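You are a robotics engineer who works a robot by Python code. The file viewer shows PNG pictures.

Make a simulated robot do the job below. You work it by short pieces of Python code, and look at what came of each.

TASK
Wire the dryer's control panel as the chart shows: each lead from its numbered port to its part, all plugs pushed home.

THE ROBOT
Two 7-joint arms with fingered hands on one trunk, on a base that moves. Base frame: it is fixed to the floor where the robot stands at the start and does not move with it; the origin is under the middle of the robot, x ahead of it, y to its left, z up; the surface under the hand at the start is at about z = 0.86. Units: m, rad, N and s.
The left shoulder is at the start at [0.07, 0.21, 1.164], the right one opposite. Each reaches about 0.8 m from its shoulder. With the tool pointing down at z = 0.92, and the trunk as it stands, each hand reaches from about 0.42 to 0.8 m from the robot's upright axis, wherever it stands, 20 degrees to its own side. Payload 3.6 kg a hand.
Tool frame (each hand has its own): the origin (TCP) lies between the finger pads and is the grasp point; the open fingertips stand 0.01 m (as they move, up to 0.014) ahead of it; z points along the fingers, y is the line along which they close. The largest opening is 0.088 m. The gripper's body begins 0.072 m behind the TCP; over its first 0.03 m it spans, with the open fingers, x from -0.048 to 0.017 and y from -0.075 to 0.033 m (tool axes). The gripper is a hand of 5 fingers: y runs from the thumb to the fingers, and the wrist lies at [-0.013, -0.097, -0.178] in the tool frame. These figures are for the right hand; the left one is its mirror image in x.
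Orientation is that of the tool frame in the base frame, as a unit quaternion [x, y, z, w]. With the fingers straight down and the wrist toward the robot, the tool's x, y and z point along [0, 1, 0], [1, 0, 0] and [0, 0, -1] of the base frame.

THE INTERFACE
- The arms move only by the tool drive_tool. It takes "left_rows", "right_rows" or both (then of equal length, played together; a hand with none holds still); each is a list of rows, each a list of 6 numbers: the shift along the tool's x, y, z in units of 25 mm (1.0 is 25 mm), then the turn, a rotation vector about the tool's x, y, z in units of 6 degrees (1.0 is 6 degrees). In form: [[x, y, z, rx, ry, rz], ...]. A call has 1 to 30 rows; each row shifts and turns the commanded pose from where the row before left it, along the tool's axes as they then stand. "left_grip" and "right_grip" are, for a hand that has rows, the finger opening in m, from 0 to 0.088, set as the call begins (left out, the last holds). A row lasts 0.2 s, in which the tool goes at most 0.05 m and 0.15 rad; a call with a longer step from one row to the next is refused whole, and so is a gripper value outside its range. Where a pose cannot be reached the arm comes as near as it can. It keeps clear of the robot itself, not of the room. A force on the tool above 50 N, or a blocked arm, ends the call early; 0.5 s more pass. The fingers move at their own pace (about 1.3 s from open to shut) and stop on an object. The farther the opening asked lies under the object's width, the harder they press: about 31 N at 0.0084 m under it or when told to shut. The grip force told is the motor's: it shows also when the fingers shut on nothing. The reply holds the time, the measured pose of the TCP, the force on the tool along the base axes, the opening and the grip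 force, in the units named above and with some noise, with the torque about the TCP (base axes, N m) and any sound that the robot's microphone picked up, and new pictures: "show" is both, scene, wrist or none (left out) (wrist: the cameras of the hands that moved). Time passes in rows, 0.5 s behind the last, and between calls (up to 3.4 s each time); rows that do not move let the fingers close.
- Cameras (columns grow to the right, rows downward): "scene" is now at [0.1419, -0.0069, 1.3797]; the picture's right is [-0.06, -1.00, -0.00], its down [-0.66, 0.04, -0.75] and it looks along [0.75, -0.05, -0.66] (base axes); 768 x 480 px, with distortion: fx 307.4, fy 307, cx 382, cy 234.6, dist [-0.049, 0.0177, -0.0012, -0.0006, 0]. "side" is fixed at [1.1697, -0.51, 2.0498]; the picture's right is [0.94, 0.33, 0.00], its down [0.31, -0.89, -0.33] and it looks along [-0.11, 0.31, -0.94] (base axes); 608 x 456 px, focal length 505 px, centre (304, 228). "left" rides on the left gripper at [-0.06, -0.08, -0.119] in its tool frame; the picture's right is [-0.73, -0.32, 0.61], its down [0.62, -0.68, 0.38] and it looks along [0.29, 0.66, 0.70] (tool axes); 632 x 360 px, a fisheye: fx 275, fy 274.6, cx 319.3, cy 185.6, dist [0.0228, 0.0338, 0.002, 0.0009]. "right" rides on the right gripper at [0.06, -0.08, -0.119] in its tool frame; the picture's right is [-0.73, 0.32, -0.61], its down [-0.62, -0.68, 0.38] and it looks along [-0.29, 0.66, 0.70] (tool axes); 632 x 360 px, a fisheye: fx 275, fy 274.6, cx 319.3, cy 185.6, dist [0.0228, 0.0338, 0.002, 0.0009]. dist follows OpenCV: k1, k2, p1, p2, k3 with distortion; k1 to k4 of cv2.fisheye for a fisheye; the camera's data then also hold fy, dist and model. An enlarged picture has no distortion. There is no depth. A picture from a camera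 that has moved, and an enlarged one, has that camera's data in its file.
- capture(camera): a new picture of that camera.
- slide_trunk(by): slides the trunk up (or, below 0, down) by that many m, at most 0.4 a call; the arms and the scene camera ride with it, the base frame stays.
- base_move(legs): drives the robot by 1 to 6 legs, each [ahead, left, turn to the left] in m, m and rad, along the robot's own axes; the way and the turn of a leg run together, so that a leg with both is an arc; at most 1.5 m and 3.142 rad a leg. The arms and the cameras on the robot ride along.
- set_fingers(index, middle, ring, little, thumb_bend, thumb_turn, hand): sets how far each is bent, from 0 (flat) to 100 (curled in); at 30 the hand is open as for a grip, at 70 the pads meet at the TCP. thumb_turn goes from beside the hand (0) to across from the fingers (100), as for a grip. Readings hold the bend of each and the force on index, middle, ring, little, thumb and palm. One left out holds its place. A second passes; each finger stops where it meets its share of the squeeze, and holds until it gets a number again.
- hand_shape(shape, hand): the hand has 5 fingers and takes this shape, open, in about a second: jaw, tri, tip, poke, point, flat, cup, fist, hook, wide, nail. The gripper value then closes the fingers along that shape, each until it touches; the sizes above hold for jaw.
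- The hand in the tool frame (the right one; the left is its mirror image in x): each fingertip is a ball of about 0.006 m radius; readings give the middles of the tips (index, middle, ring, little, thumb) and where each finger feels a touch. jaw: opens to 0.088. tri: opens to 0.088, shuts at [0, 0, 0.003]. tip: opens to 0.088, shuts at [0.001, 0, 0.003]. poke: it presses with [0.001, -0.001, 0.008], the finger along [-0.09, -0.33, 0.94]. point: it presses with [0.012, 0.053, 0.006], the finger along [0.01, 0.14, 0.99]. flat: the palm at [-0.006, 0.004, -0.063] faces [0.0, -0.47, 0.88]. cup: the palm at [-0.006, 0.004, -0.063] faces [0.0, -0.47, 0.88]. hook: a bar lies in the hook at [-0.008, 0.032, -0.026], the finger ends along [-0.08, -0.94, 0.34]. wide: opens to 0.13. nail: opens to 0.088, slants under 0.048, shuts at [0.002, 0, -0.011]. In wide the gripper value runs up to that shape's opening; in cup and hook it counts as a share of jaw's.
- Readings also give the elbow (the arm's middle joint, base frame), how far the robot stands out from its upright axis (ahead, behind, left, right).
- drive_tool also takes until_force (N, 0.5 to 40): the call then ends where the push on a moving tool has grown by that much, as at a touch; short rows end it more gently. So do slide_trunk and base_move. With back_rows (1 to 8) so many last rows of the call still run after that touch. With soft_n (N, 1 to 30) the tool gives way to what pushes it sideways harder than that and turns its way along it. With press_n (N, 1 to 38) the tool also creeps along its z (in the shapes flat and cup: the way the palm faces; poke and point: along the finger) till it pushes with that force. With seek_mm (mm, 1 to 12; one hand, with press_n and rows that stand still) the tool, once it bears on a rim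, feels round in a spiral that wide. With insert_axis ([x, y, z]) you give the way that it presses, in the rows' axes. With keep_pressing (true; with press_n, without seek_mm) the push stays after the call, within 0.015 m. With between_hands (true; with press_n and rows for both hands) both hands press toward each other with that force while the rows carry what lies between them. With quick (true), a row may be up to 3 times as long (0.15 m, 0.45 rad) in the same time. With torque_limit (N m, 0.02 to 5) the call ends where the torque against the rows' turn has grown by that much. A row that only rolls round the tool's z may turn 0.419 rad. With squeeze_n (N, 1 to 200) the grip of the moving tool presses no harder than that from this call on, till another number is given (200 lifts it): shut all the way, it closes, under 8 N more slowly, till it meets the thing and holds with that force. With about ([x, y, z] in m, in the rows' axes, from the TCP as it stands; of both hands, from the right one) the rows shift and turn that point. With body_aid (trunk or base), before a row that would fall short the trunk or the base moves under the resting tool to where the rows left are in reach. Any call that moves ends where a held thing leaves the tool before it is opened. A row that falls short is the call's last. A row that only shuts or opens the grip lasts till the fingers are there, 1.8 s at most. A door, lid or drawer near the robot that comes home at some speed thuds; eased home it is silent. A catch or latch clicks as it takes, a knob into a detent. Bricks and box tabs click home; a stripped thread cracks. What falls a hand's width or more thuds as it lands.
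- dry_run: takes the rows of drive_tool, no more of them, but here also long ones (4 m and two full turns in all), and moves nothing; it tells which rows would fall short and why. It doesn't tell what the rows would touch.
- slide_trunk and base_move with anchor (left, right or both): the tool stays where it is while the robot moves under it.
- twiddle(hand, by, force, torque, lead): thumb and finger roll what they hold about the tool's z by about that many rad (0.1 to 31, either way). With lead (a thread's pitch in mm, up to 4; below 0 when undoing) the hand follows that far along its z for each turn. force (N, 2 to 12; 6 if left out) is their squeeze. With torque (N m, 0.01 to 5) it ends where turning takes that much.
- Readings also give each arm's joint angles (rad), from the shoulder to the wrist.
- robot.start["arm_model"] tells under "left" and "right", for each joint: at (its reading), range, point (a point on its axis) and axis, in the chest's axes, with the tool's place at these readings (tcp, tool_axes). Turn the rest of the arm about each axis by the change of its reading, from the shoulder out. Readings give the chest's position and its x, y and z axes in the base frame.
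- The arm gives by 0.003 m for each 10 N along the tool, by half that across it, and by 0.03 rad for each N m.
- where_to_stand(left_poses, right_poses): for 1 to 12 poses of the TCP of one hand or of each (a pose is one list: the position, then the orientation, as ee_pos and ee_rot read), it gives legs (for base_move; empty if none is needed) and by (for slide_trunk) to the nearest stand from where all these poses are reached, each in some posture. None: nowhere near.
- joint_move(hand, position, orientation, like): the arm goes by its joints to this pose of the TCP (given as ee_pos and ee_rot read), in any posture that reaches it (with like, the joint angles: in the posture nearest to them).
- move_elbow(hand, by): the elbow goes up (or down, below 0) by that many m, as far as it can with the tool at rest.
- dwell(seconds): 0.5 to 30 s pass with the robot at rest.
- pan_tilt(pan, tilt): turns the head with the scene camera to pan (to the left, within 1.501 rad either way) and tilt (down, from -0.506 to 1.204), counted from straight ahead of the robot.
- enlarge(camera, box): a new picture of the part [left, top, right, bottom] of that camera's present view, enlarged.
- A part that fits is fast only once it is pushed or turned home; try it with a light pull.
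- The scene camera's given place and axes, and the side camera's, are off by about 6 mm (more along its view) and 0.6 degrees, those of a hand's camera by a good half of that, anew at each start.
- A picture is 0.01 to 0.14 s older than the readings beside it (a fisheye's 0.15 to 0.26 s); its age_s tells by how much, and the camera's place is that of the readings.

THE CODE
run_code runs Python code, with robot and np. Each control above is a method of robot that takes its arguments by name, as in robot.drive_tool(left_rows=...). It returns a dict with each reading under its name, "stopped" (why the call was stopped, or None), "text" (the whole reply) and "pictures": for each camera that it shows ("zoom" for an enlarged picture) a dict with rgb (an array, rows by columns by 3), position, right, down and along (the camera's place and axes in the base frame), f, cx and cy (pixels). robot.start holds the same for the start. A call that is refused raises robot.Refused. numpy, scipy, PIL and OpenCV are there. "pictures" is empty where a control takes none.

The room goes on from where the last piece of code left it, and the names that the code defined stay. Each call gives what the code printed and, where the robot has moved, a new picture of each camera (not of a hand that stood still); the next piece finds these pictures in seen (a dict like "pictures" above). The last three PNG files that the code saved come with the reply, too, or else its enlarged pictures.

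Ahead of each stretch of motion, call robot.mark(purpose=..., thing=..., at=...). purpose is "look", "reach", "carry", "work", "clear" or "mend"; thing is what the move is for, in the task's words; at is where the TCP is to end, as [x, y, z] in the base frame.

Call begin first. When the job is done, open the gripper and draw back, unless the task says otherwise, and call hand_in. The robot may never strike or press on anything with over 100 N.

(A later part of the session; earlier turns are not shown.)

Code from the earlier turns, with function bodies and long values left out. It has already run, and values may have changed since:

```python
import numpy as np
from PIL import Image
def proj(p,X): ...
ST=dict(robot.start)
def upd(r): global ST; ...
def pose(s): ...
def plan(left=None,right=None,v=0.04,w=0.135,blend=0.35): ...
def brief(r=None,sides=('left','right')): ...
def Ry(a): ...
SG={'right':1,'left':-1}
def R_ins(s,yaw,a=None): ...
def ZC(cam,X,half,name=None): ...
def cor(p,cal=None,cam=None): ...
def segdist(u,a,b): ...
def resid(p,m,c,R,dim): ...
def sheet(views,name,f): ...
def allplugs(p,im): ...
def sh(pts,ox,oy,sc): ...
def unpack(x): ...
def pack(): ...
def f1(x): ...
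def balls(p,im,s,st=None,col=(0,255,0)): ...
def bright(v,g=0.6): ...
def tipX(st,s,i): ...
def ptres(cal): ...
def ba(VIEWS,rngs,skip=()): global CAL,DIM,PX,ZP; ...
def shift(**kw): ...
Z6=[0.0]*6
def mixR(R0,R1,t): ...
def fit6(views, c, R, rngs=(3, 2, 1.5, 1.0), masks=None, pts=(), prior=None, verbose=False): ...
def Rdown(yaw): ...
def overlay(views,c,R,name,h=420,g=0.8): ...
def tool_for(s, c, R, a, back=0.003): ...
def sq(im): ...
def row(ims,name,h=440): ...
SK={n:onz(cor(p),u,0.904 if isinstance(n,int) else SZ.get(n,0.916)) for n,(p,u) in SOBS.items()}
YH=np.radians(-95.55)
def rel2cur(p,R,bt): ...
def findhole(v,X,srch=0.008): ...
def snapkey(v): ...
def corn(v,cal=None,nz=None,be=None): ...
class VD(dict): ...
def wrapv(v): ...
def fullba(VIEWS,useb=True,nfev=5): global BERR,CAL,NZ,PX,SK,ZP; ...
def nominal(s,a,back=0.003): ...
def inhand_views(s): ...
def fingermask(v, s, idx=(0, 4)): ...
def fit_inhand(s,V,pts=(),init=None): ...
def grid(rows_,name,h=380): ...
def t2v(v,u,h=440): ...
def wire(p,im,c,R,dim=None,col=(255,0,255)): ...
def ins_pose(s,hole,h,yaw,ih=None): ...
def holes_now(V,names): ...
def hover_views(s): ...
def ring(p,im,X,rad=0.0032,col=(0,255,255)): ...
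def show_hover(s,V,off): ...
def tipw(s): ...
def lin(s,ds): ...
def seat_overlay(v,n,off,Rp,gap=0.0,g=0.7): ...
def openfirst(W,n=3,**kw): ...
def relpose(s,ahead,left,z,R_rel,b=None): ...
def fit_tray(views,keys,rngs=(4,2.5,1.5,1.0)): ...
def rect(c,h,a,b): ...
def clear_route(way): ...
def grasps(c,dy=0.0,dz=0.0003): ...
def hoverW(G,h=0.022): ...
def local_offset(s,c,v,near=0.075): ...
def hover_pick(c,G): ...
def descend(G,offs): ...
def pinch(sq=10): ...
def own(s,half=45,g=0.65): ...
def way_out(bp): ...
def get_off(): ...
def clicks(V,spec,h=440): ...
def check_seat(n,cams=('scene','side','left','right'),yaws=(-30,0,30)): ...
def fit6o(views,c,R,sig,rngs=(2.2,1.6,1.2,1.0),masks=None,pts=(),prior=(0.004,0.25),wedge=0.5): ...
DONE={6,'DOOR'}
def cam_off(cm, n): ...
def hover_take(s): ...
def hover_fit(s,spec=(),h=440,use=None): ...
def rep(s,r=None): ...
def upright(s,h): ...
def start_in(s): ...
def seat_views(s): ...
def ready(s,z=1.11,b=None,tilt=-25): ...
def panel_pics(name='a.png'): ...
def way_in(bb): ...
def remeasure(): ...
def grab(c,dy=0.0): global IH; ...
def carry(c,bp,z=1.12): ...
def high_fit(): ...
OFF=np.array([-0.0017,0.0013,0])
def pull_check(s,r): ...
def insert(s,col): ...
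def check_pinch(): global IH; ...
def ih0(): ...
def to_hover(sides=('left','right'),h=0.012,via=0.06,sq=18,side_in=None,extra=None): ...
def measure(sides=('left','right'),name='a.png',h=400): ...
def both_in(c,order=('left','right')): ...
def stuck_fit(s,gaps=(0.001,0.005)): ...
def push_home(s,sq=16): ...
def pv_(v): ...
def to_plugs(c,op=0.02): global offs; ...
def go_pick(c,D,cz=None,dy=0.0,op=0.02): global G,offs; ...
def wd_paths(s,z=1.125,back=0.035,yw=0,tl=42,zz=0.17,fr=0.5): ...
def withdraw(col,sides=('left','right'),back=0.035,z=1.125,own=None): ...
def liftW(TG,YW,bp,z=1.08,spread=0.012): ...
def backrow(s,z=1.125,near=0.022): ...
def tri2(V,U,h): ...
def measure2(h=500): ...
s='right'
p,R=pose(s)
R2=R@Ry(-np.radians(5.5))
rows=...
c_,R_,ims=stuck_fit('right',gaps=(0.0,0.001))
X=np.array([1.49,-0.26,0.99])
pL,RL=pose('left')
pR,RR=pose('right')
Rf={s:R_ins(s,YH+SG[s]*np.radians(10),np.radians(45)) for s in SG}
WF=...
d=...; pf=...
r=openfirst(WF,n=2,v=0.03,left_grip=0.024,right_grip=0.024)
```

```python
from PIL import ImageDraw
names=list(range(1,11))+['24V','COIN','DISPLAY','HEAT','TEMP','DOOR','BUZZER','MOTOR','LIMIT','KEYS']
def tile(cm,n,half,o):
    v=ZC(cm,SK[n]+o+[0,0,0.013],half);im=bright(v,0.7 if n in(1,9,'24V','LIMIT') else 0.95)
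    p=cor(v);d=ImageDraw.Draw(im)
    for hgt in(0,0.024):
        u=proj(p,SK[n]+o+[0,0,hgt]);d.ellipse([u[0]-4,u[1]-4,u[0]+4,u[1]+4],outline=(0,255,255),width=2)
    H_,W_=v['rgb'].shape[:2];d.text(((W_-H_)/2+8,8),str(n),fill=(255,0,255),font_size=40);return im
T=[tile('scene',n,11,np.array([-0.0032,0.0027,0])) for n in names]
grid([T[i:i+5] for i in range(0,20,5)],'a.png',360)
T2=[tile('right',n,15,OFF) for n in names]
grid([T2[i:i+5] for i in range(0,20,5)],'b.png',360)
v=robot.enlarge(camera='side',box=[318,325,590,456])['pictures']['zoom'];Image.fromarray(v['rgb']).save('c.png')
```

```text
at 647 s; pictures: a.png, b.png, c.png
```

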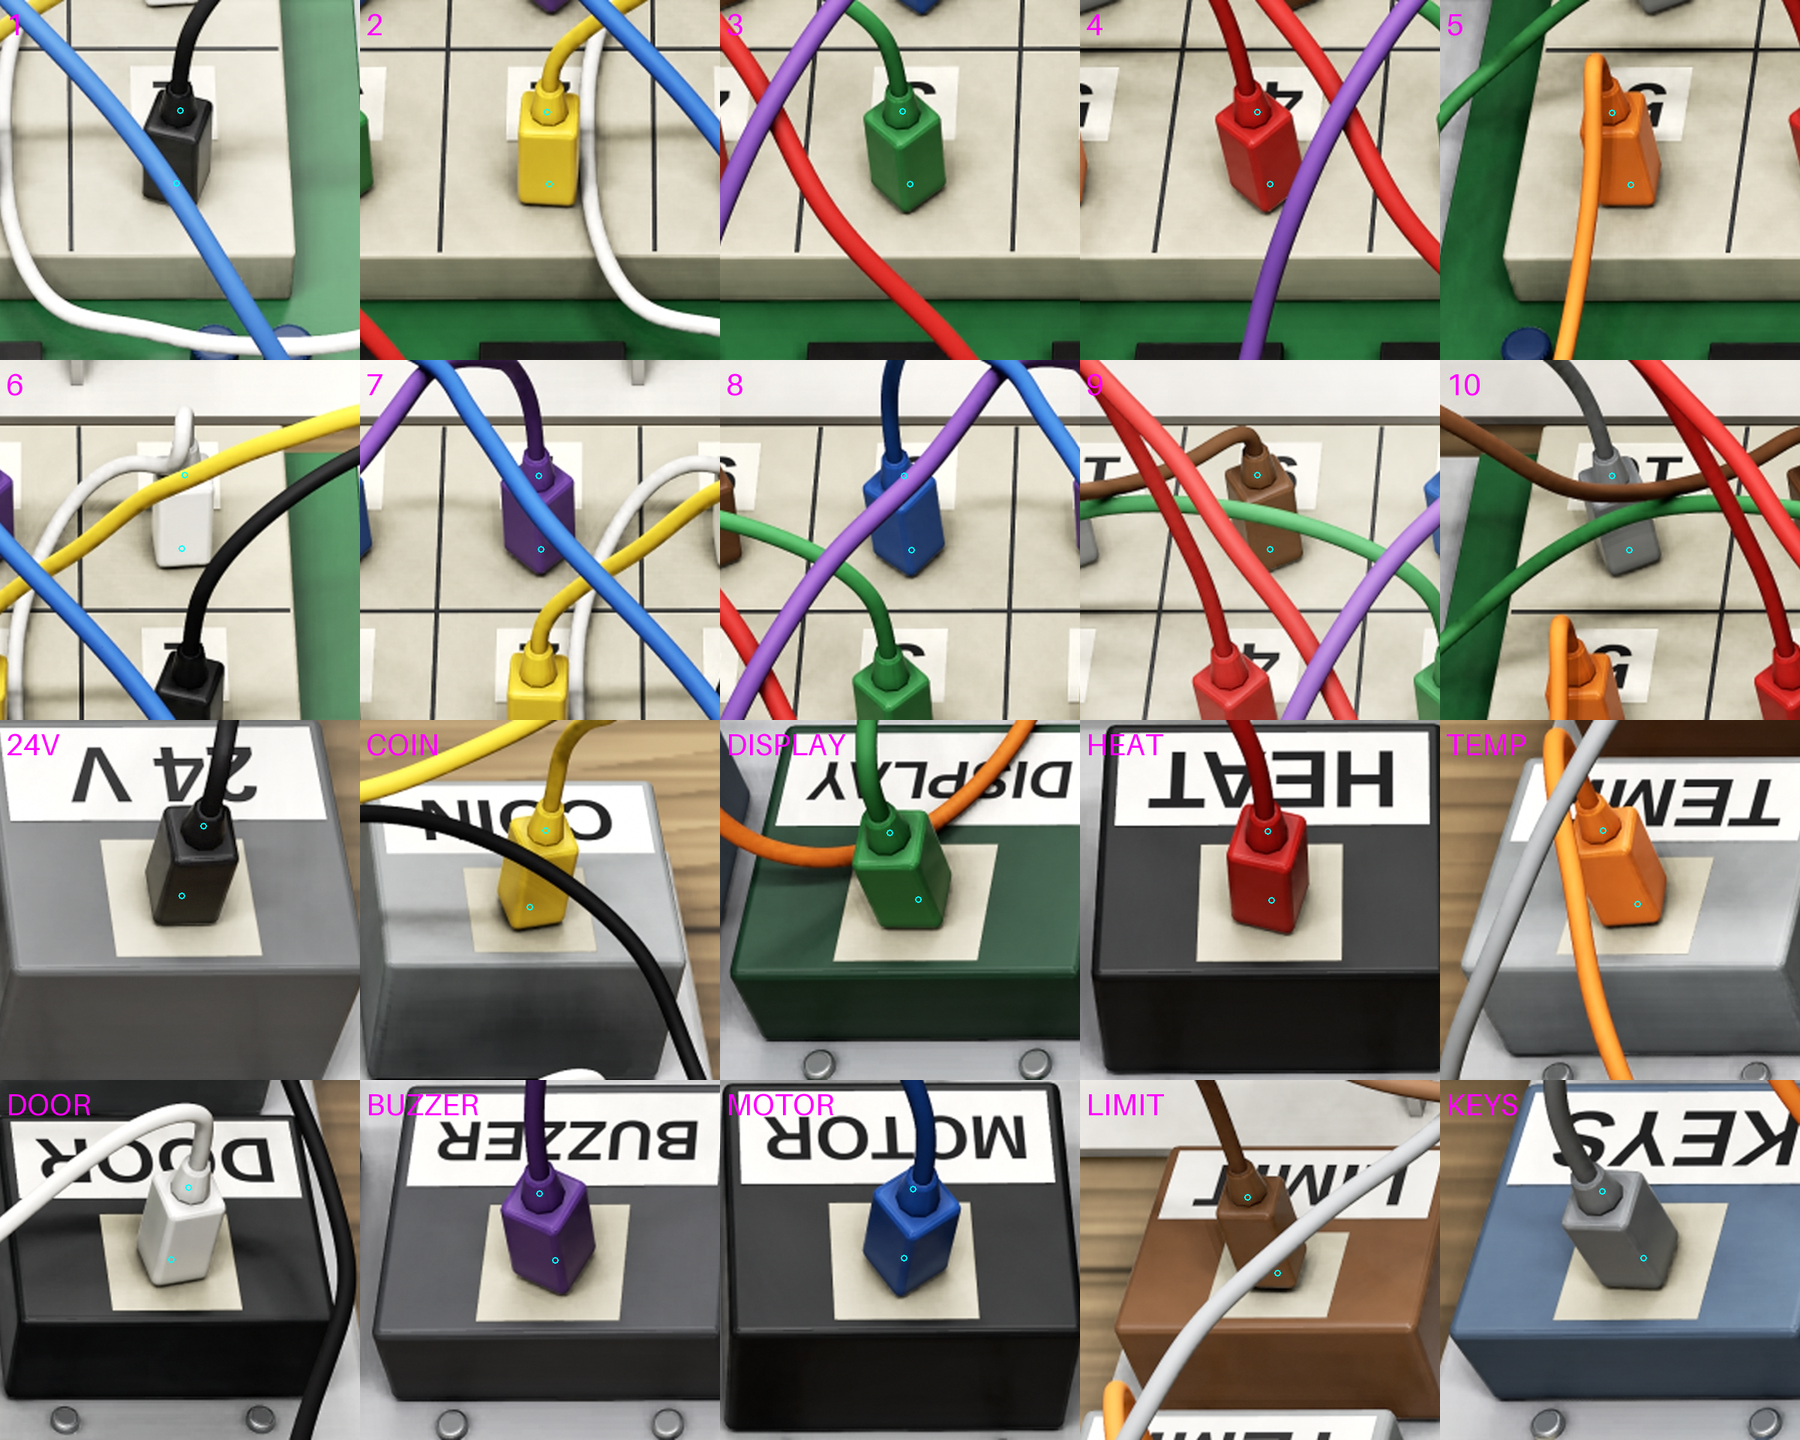

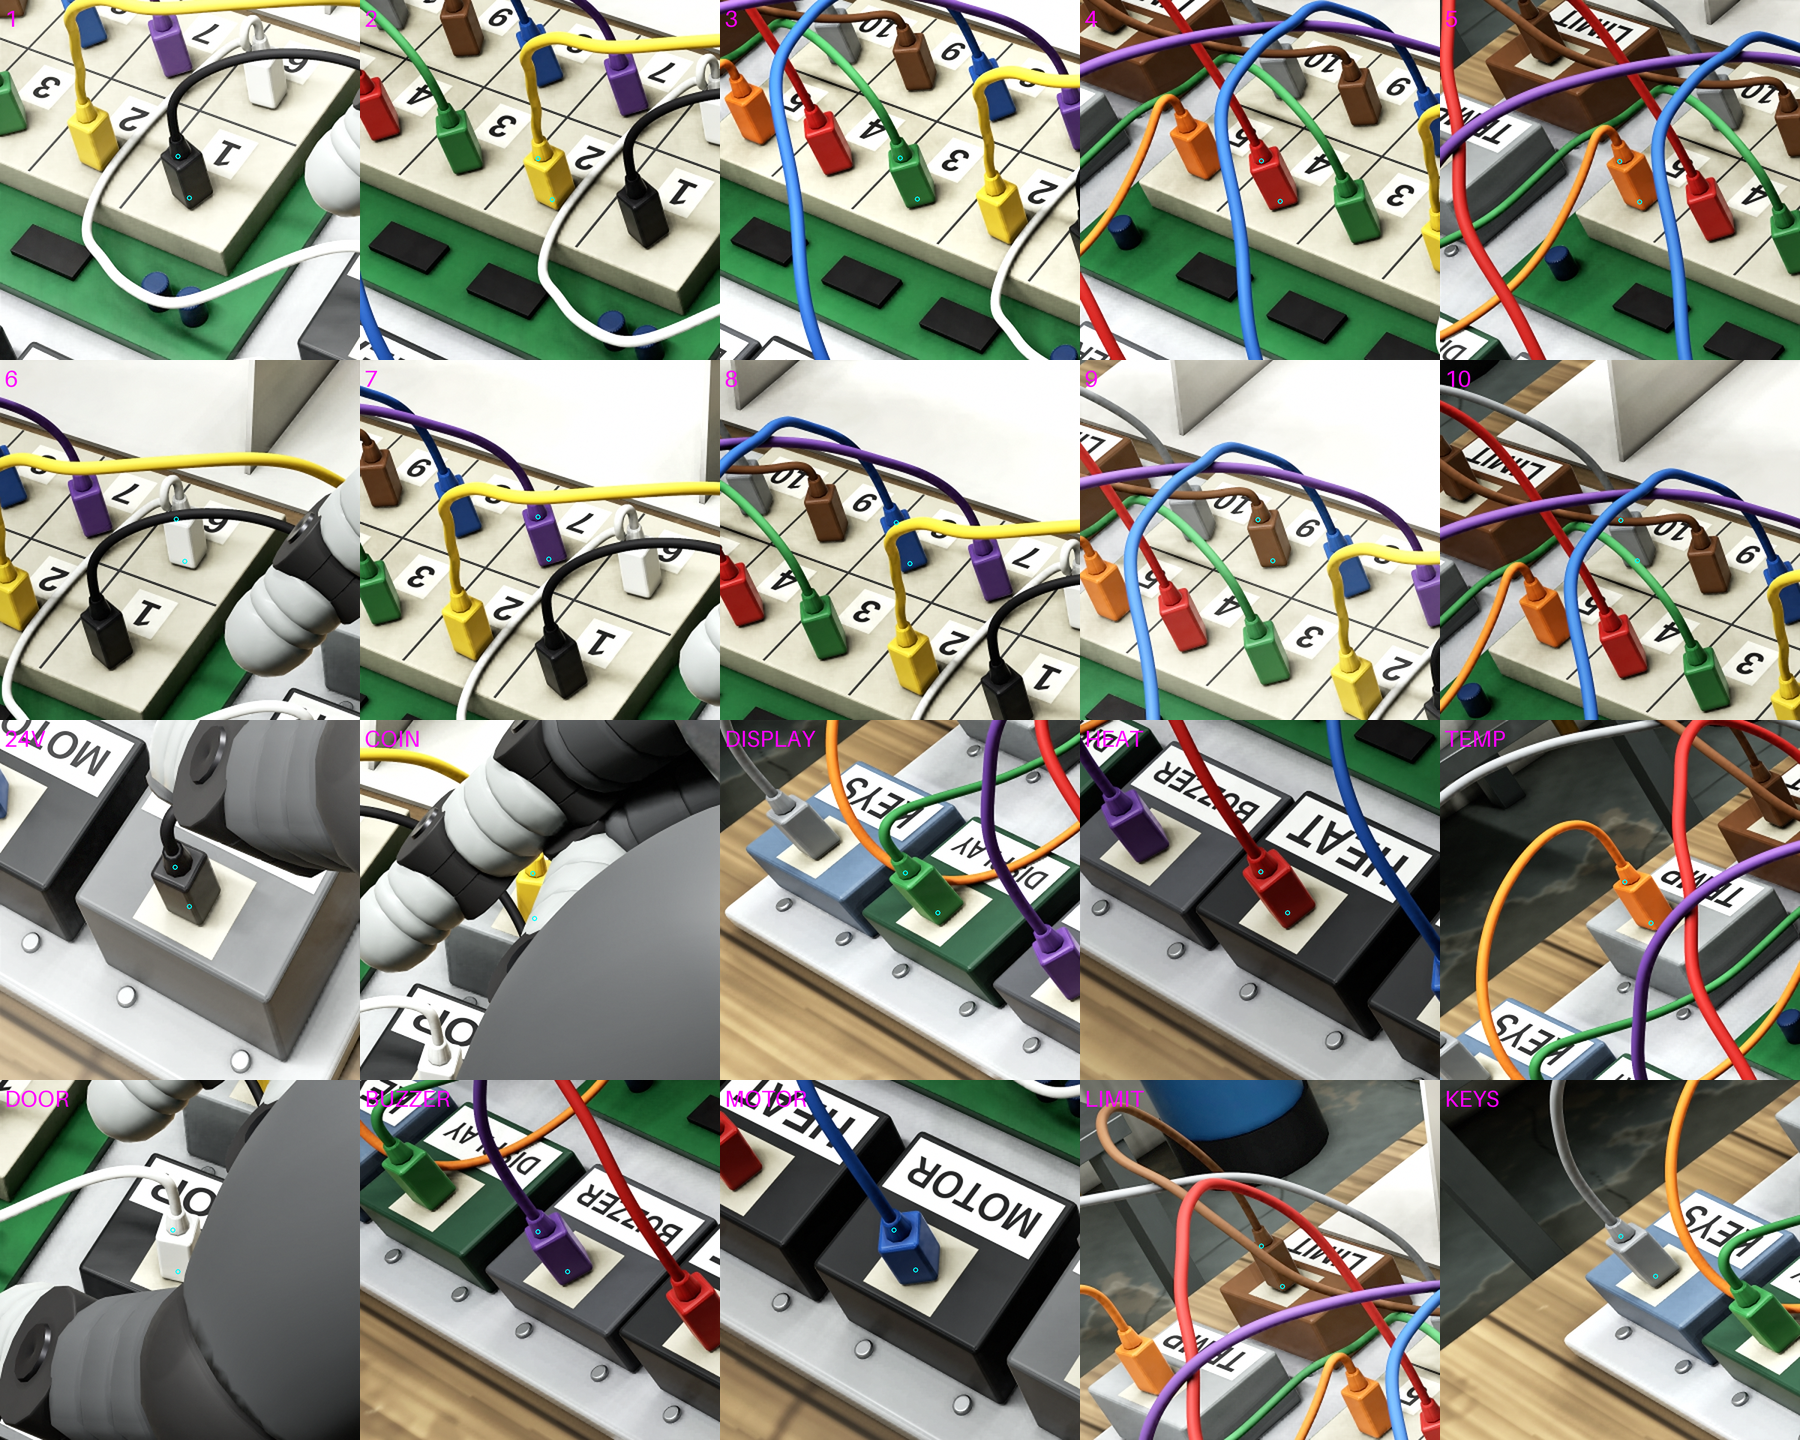

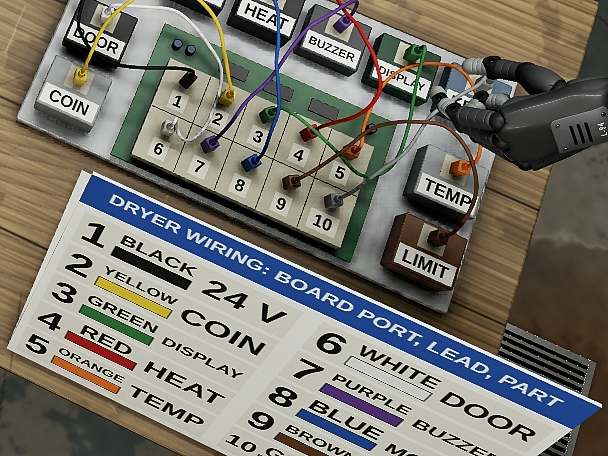

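Request:
hand_in()

```text
Handed in.
```

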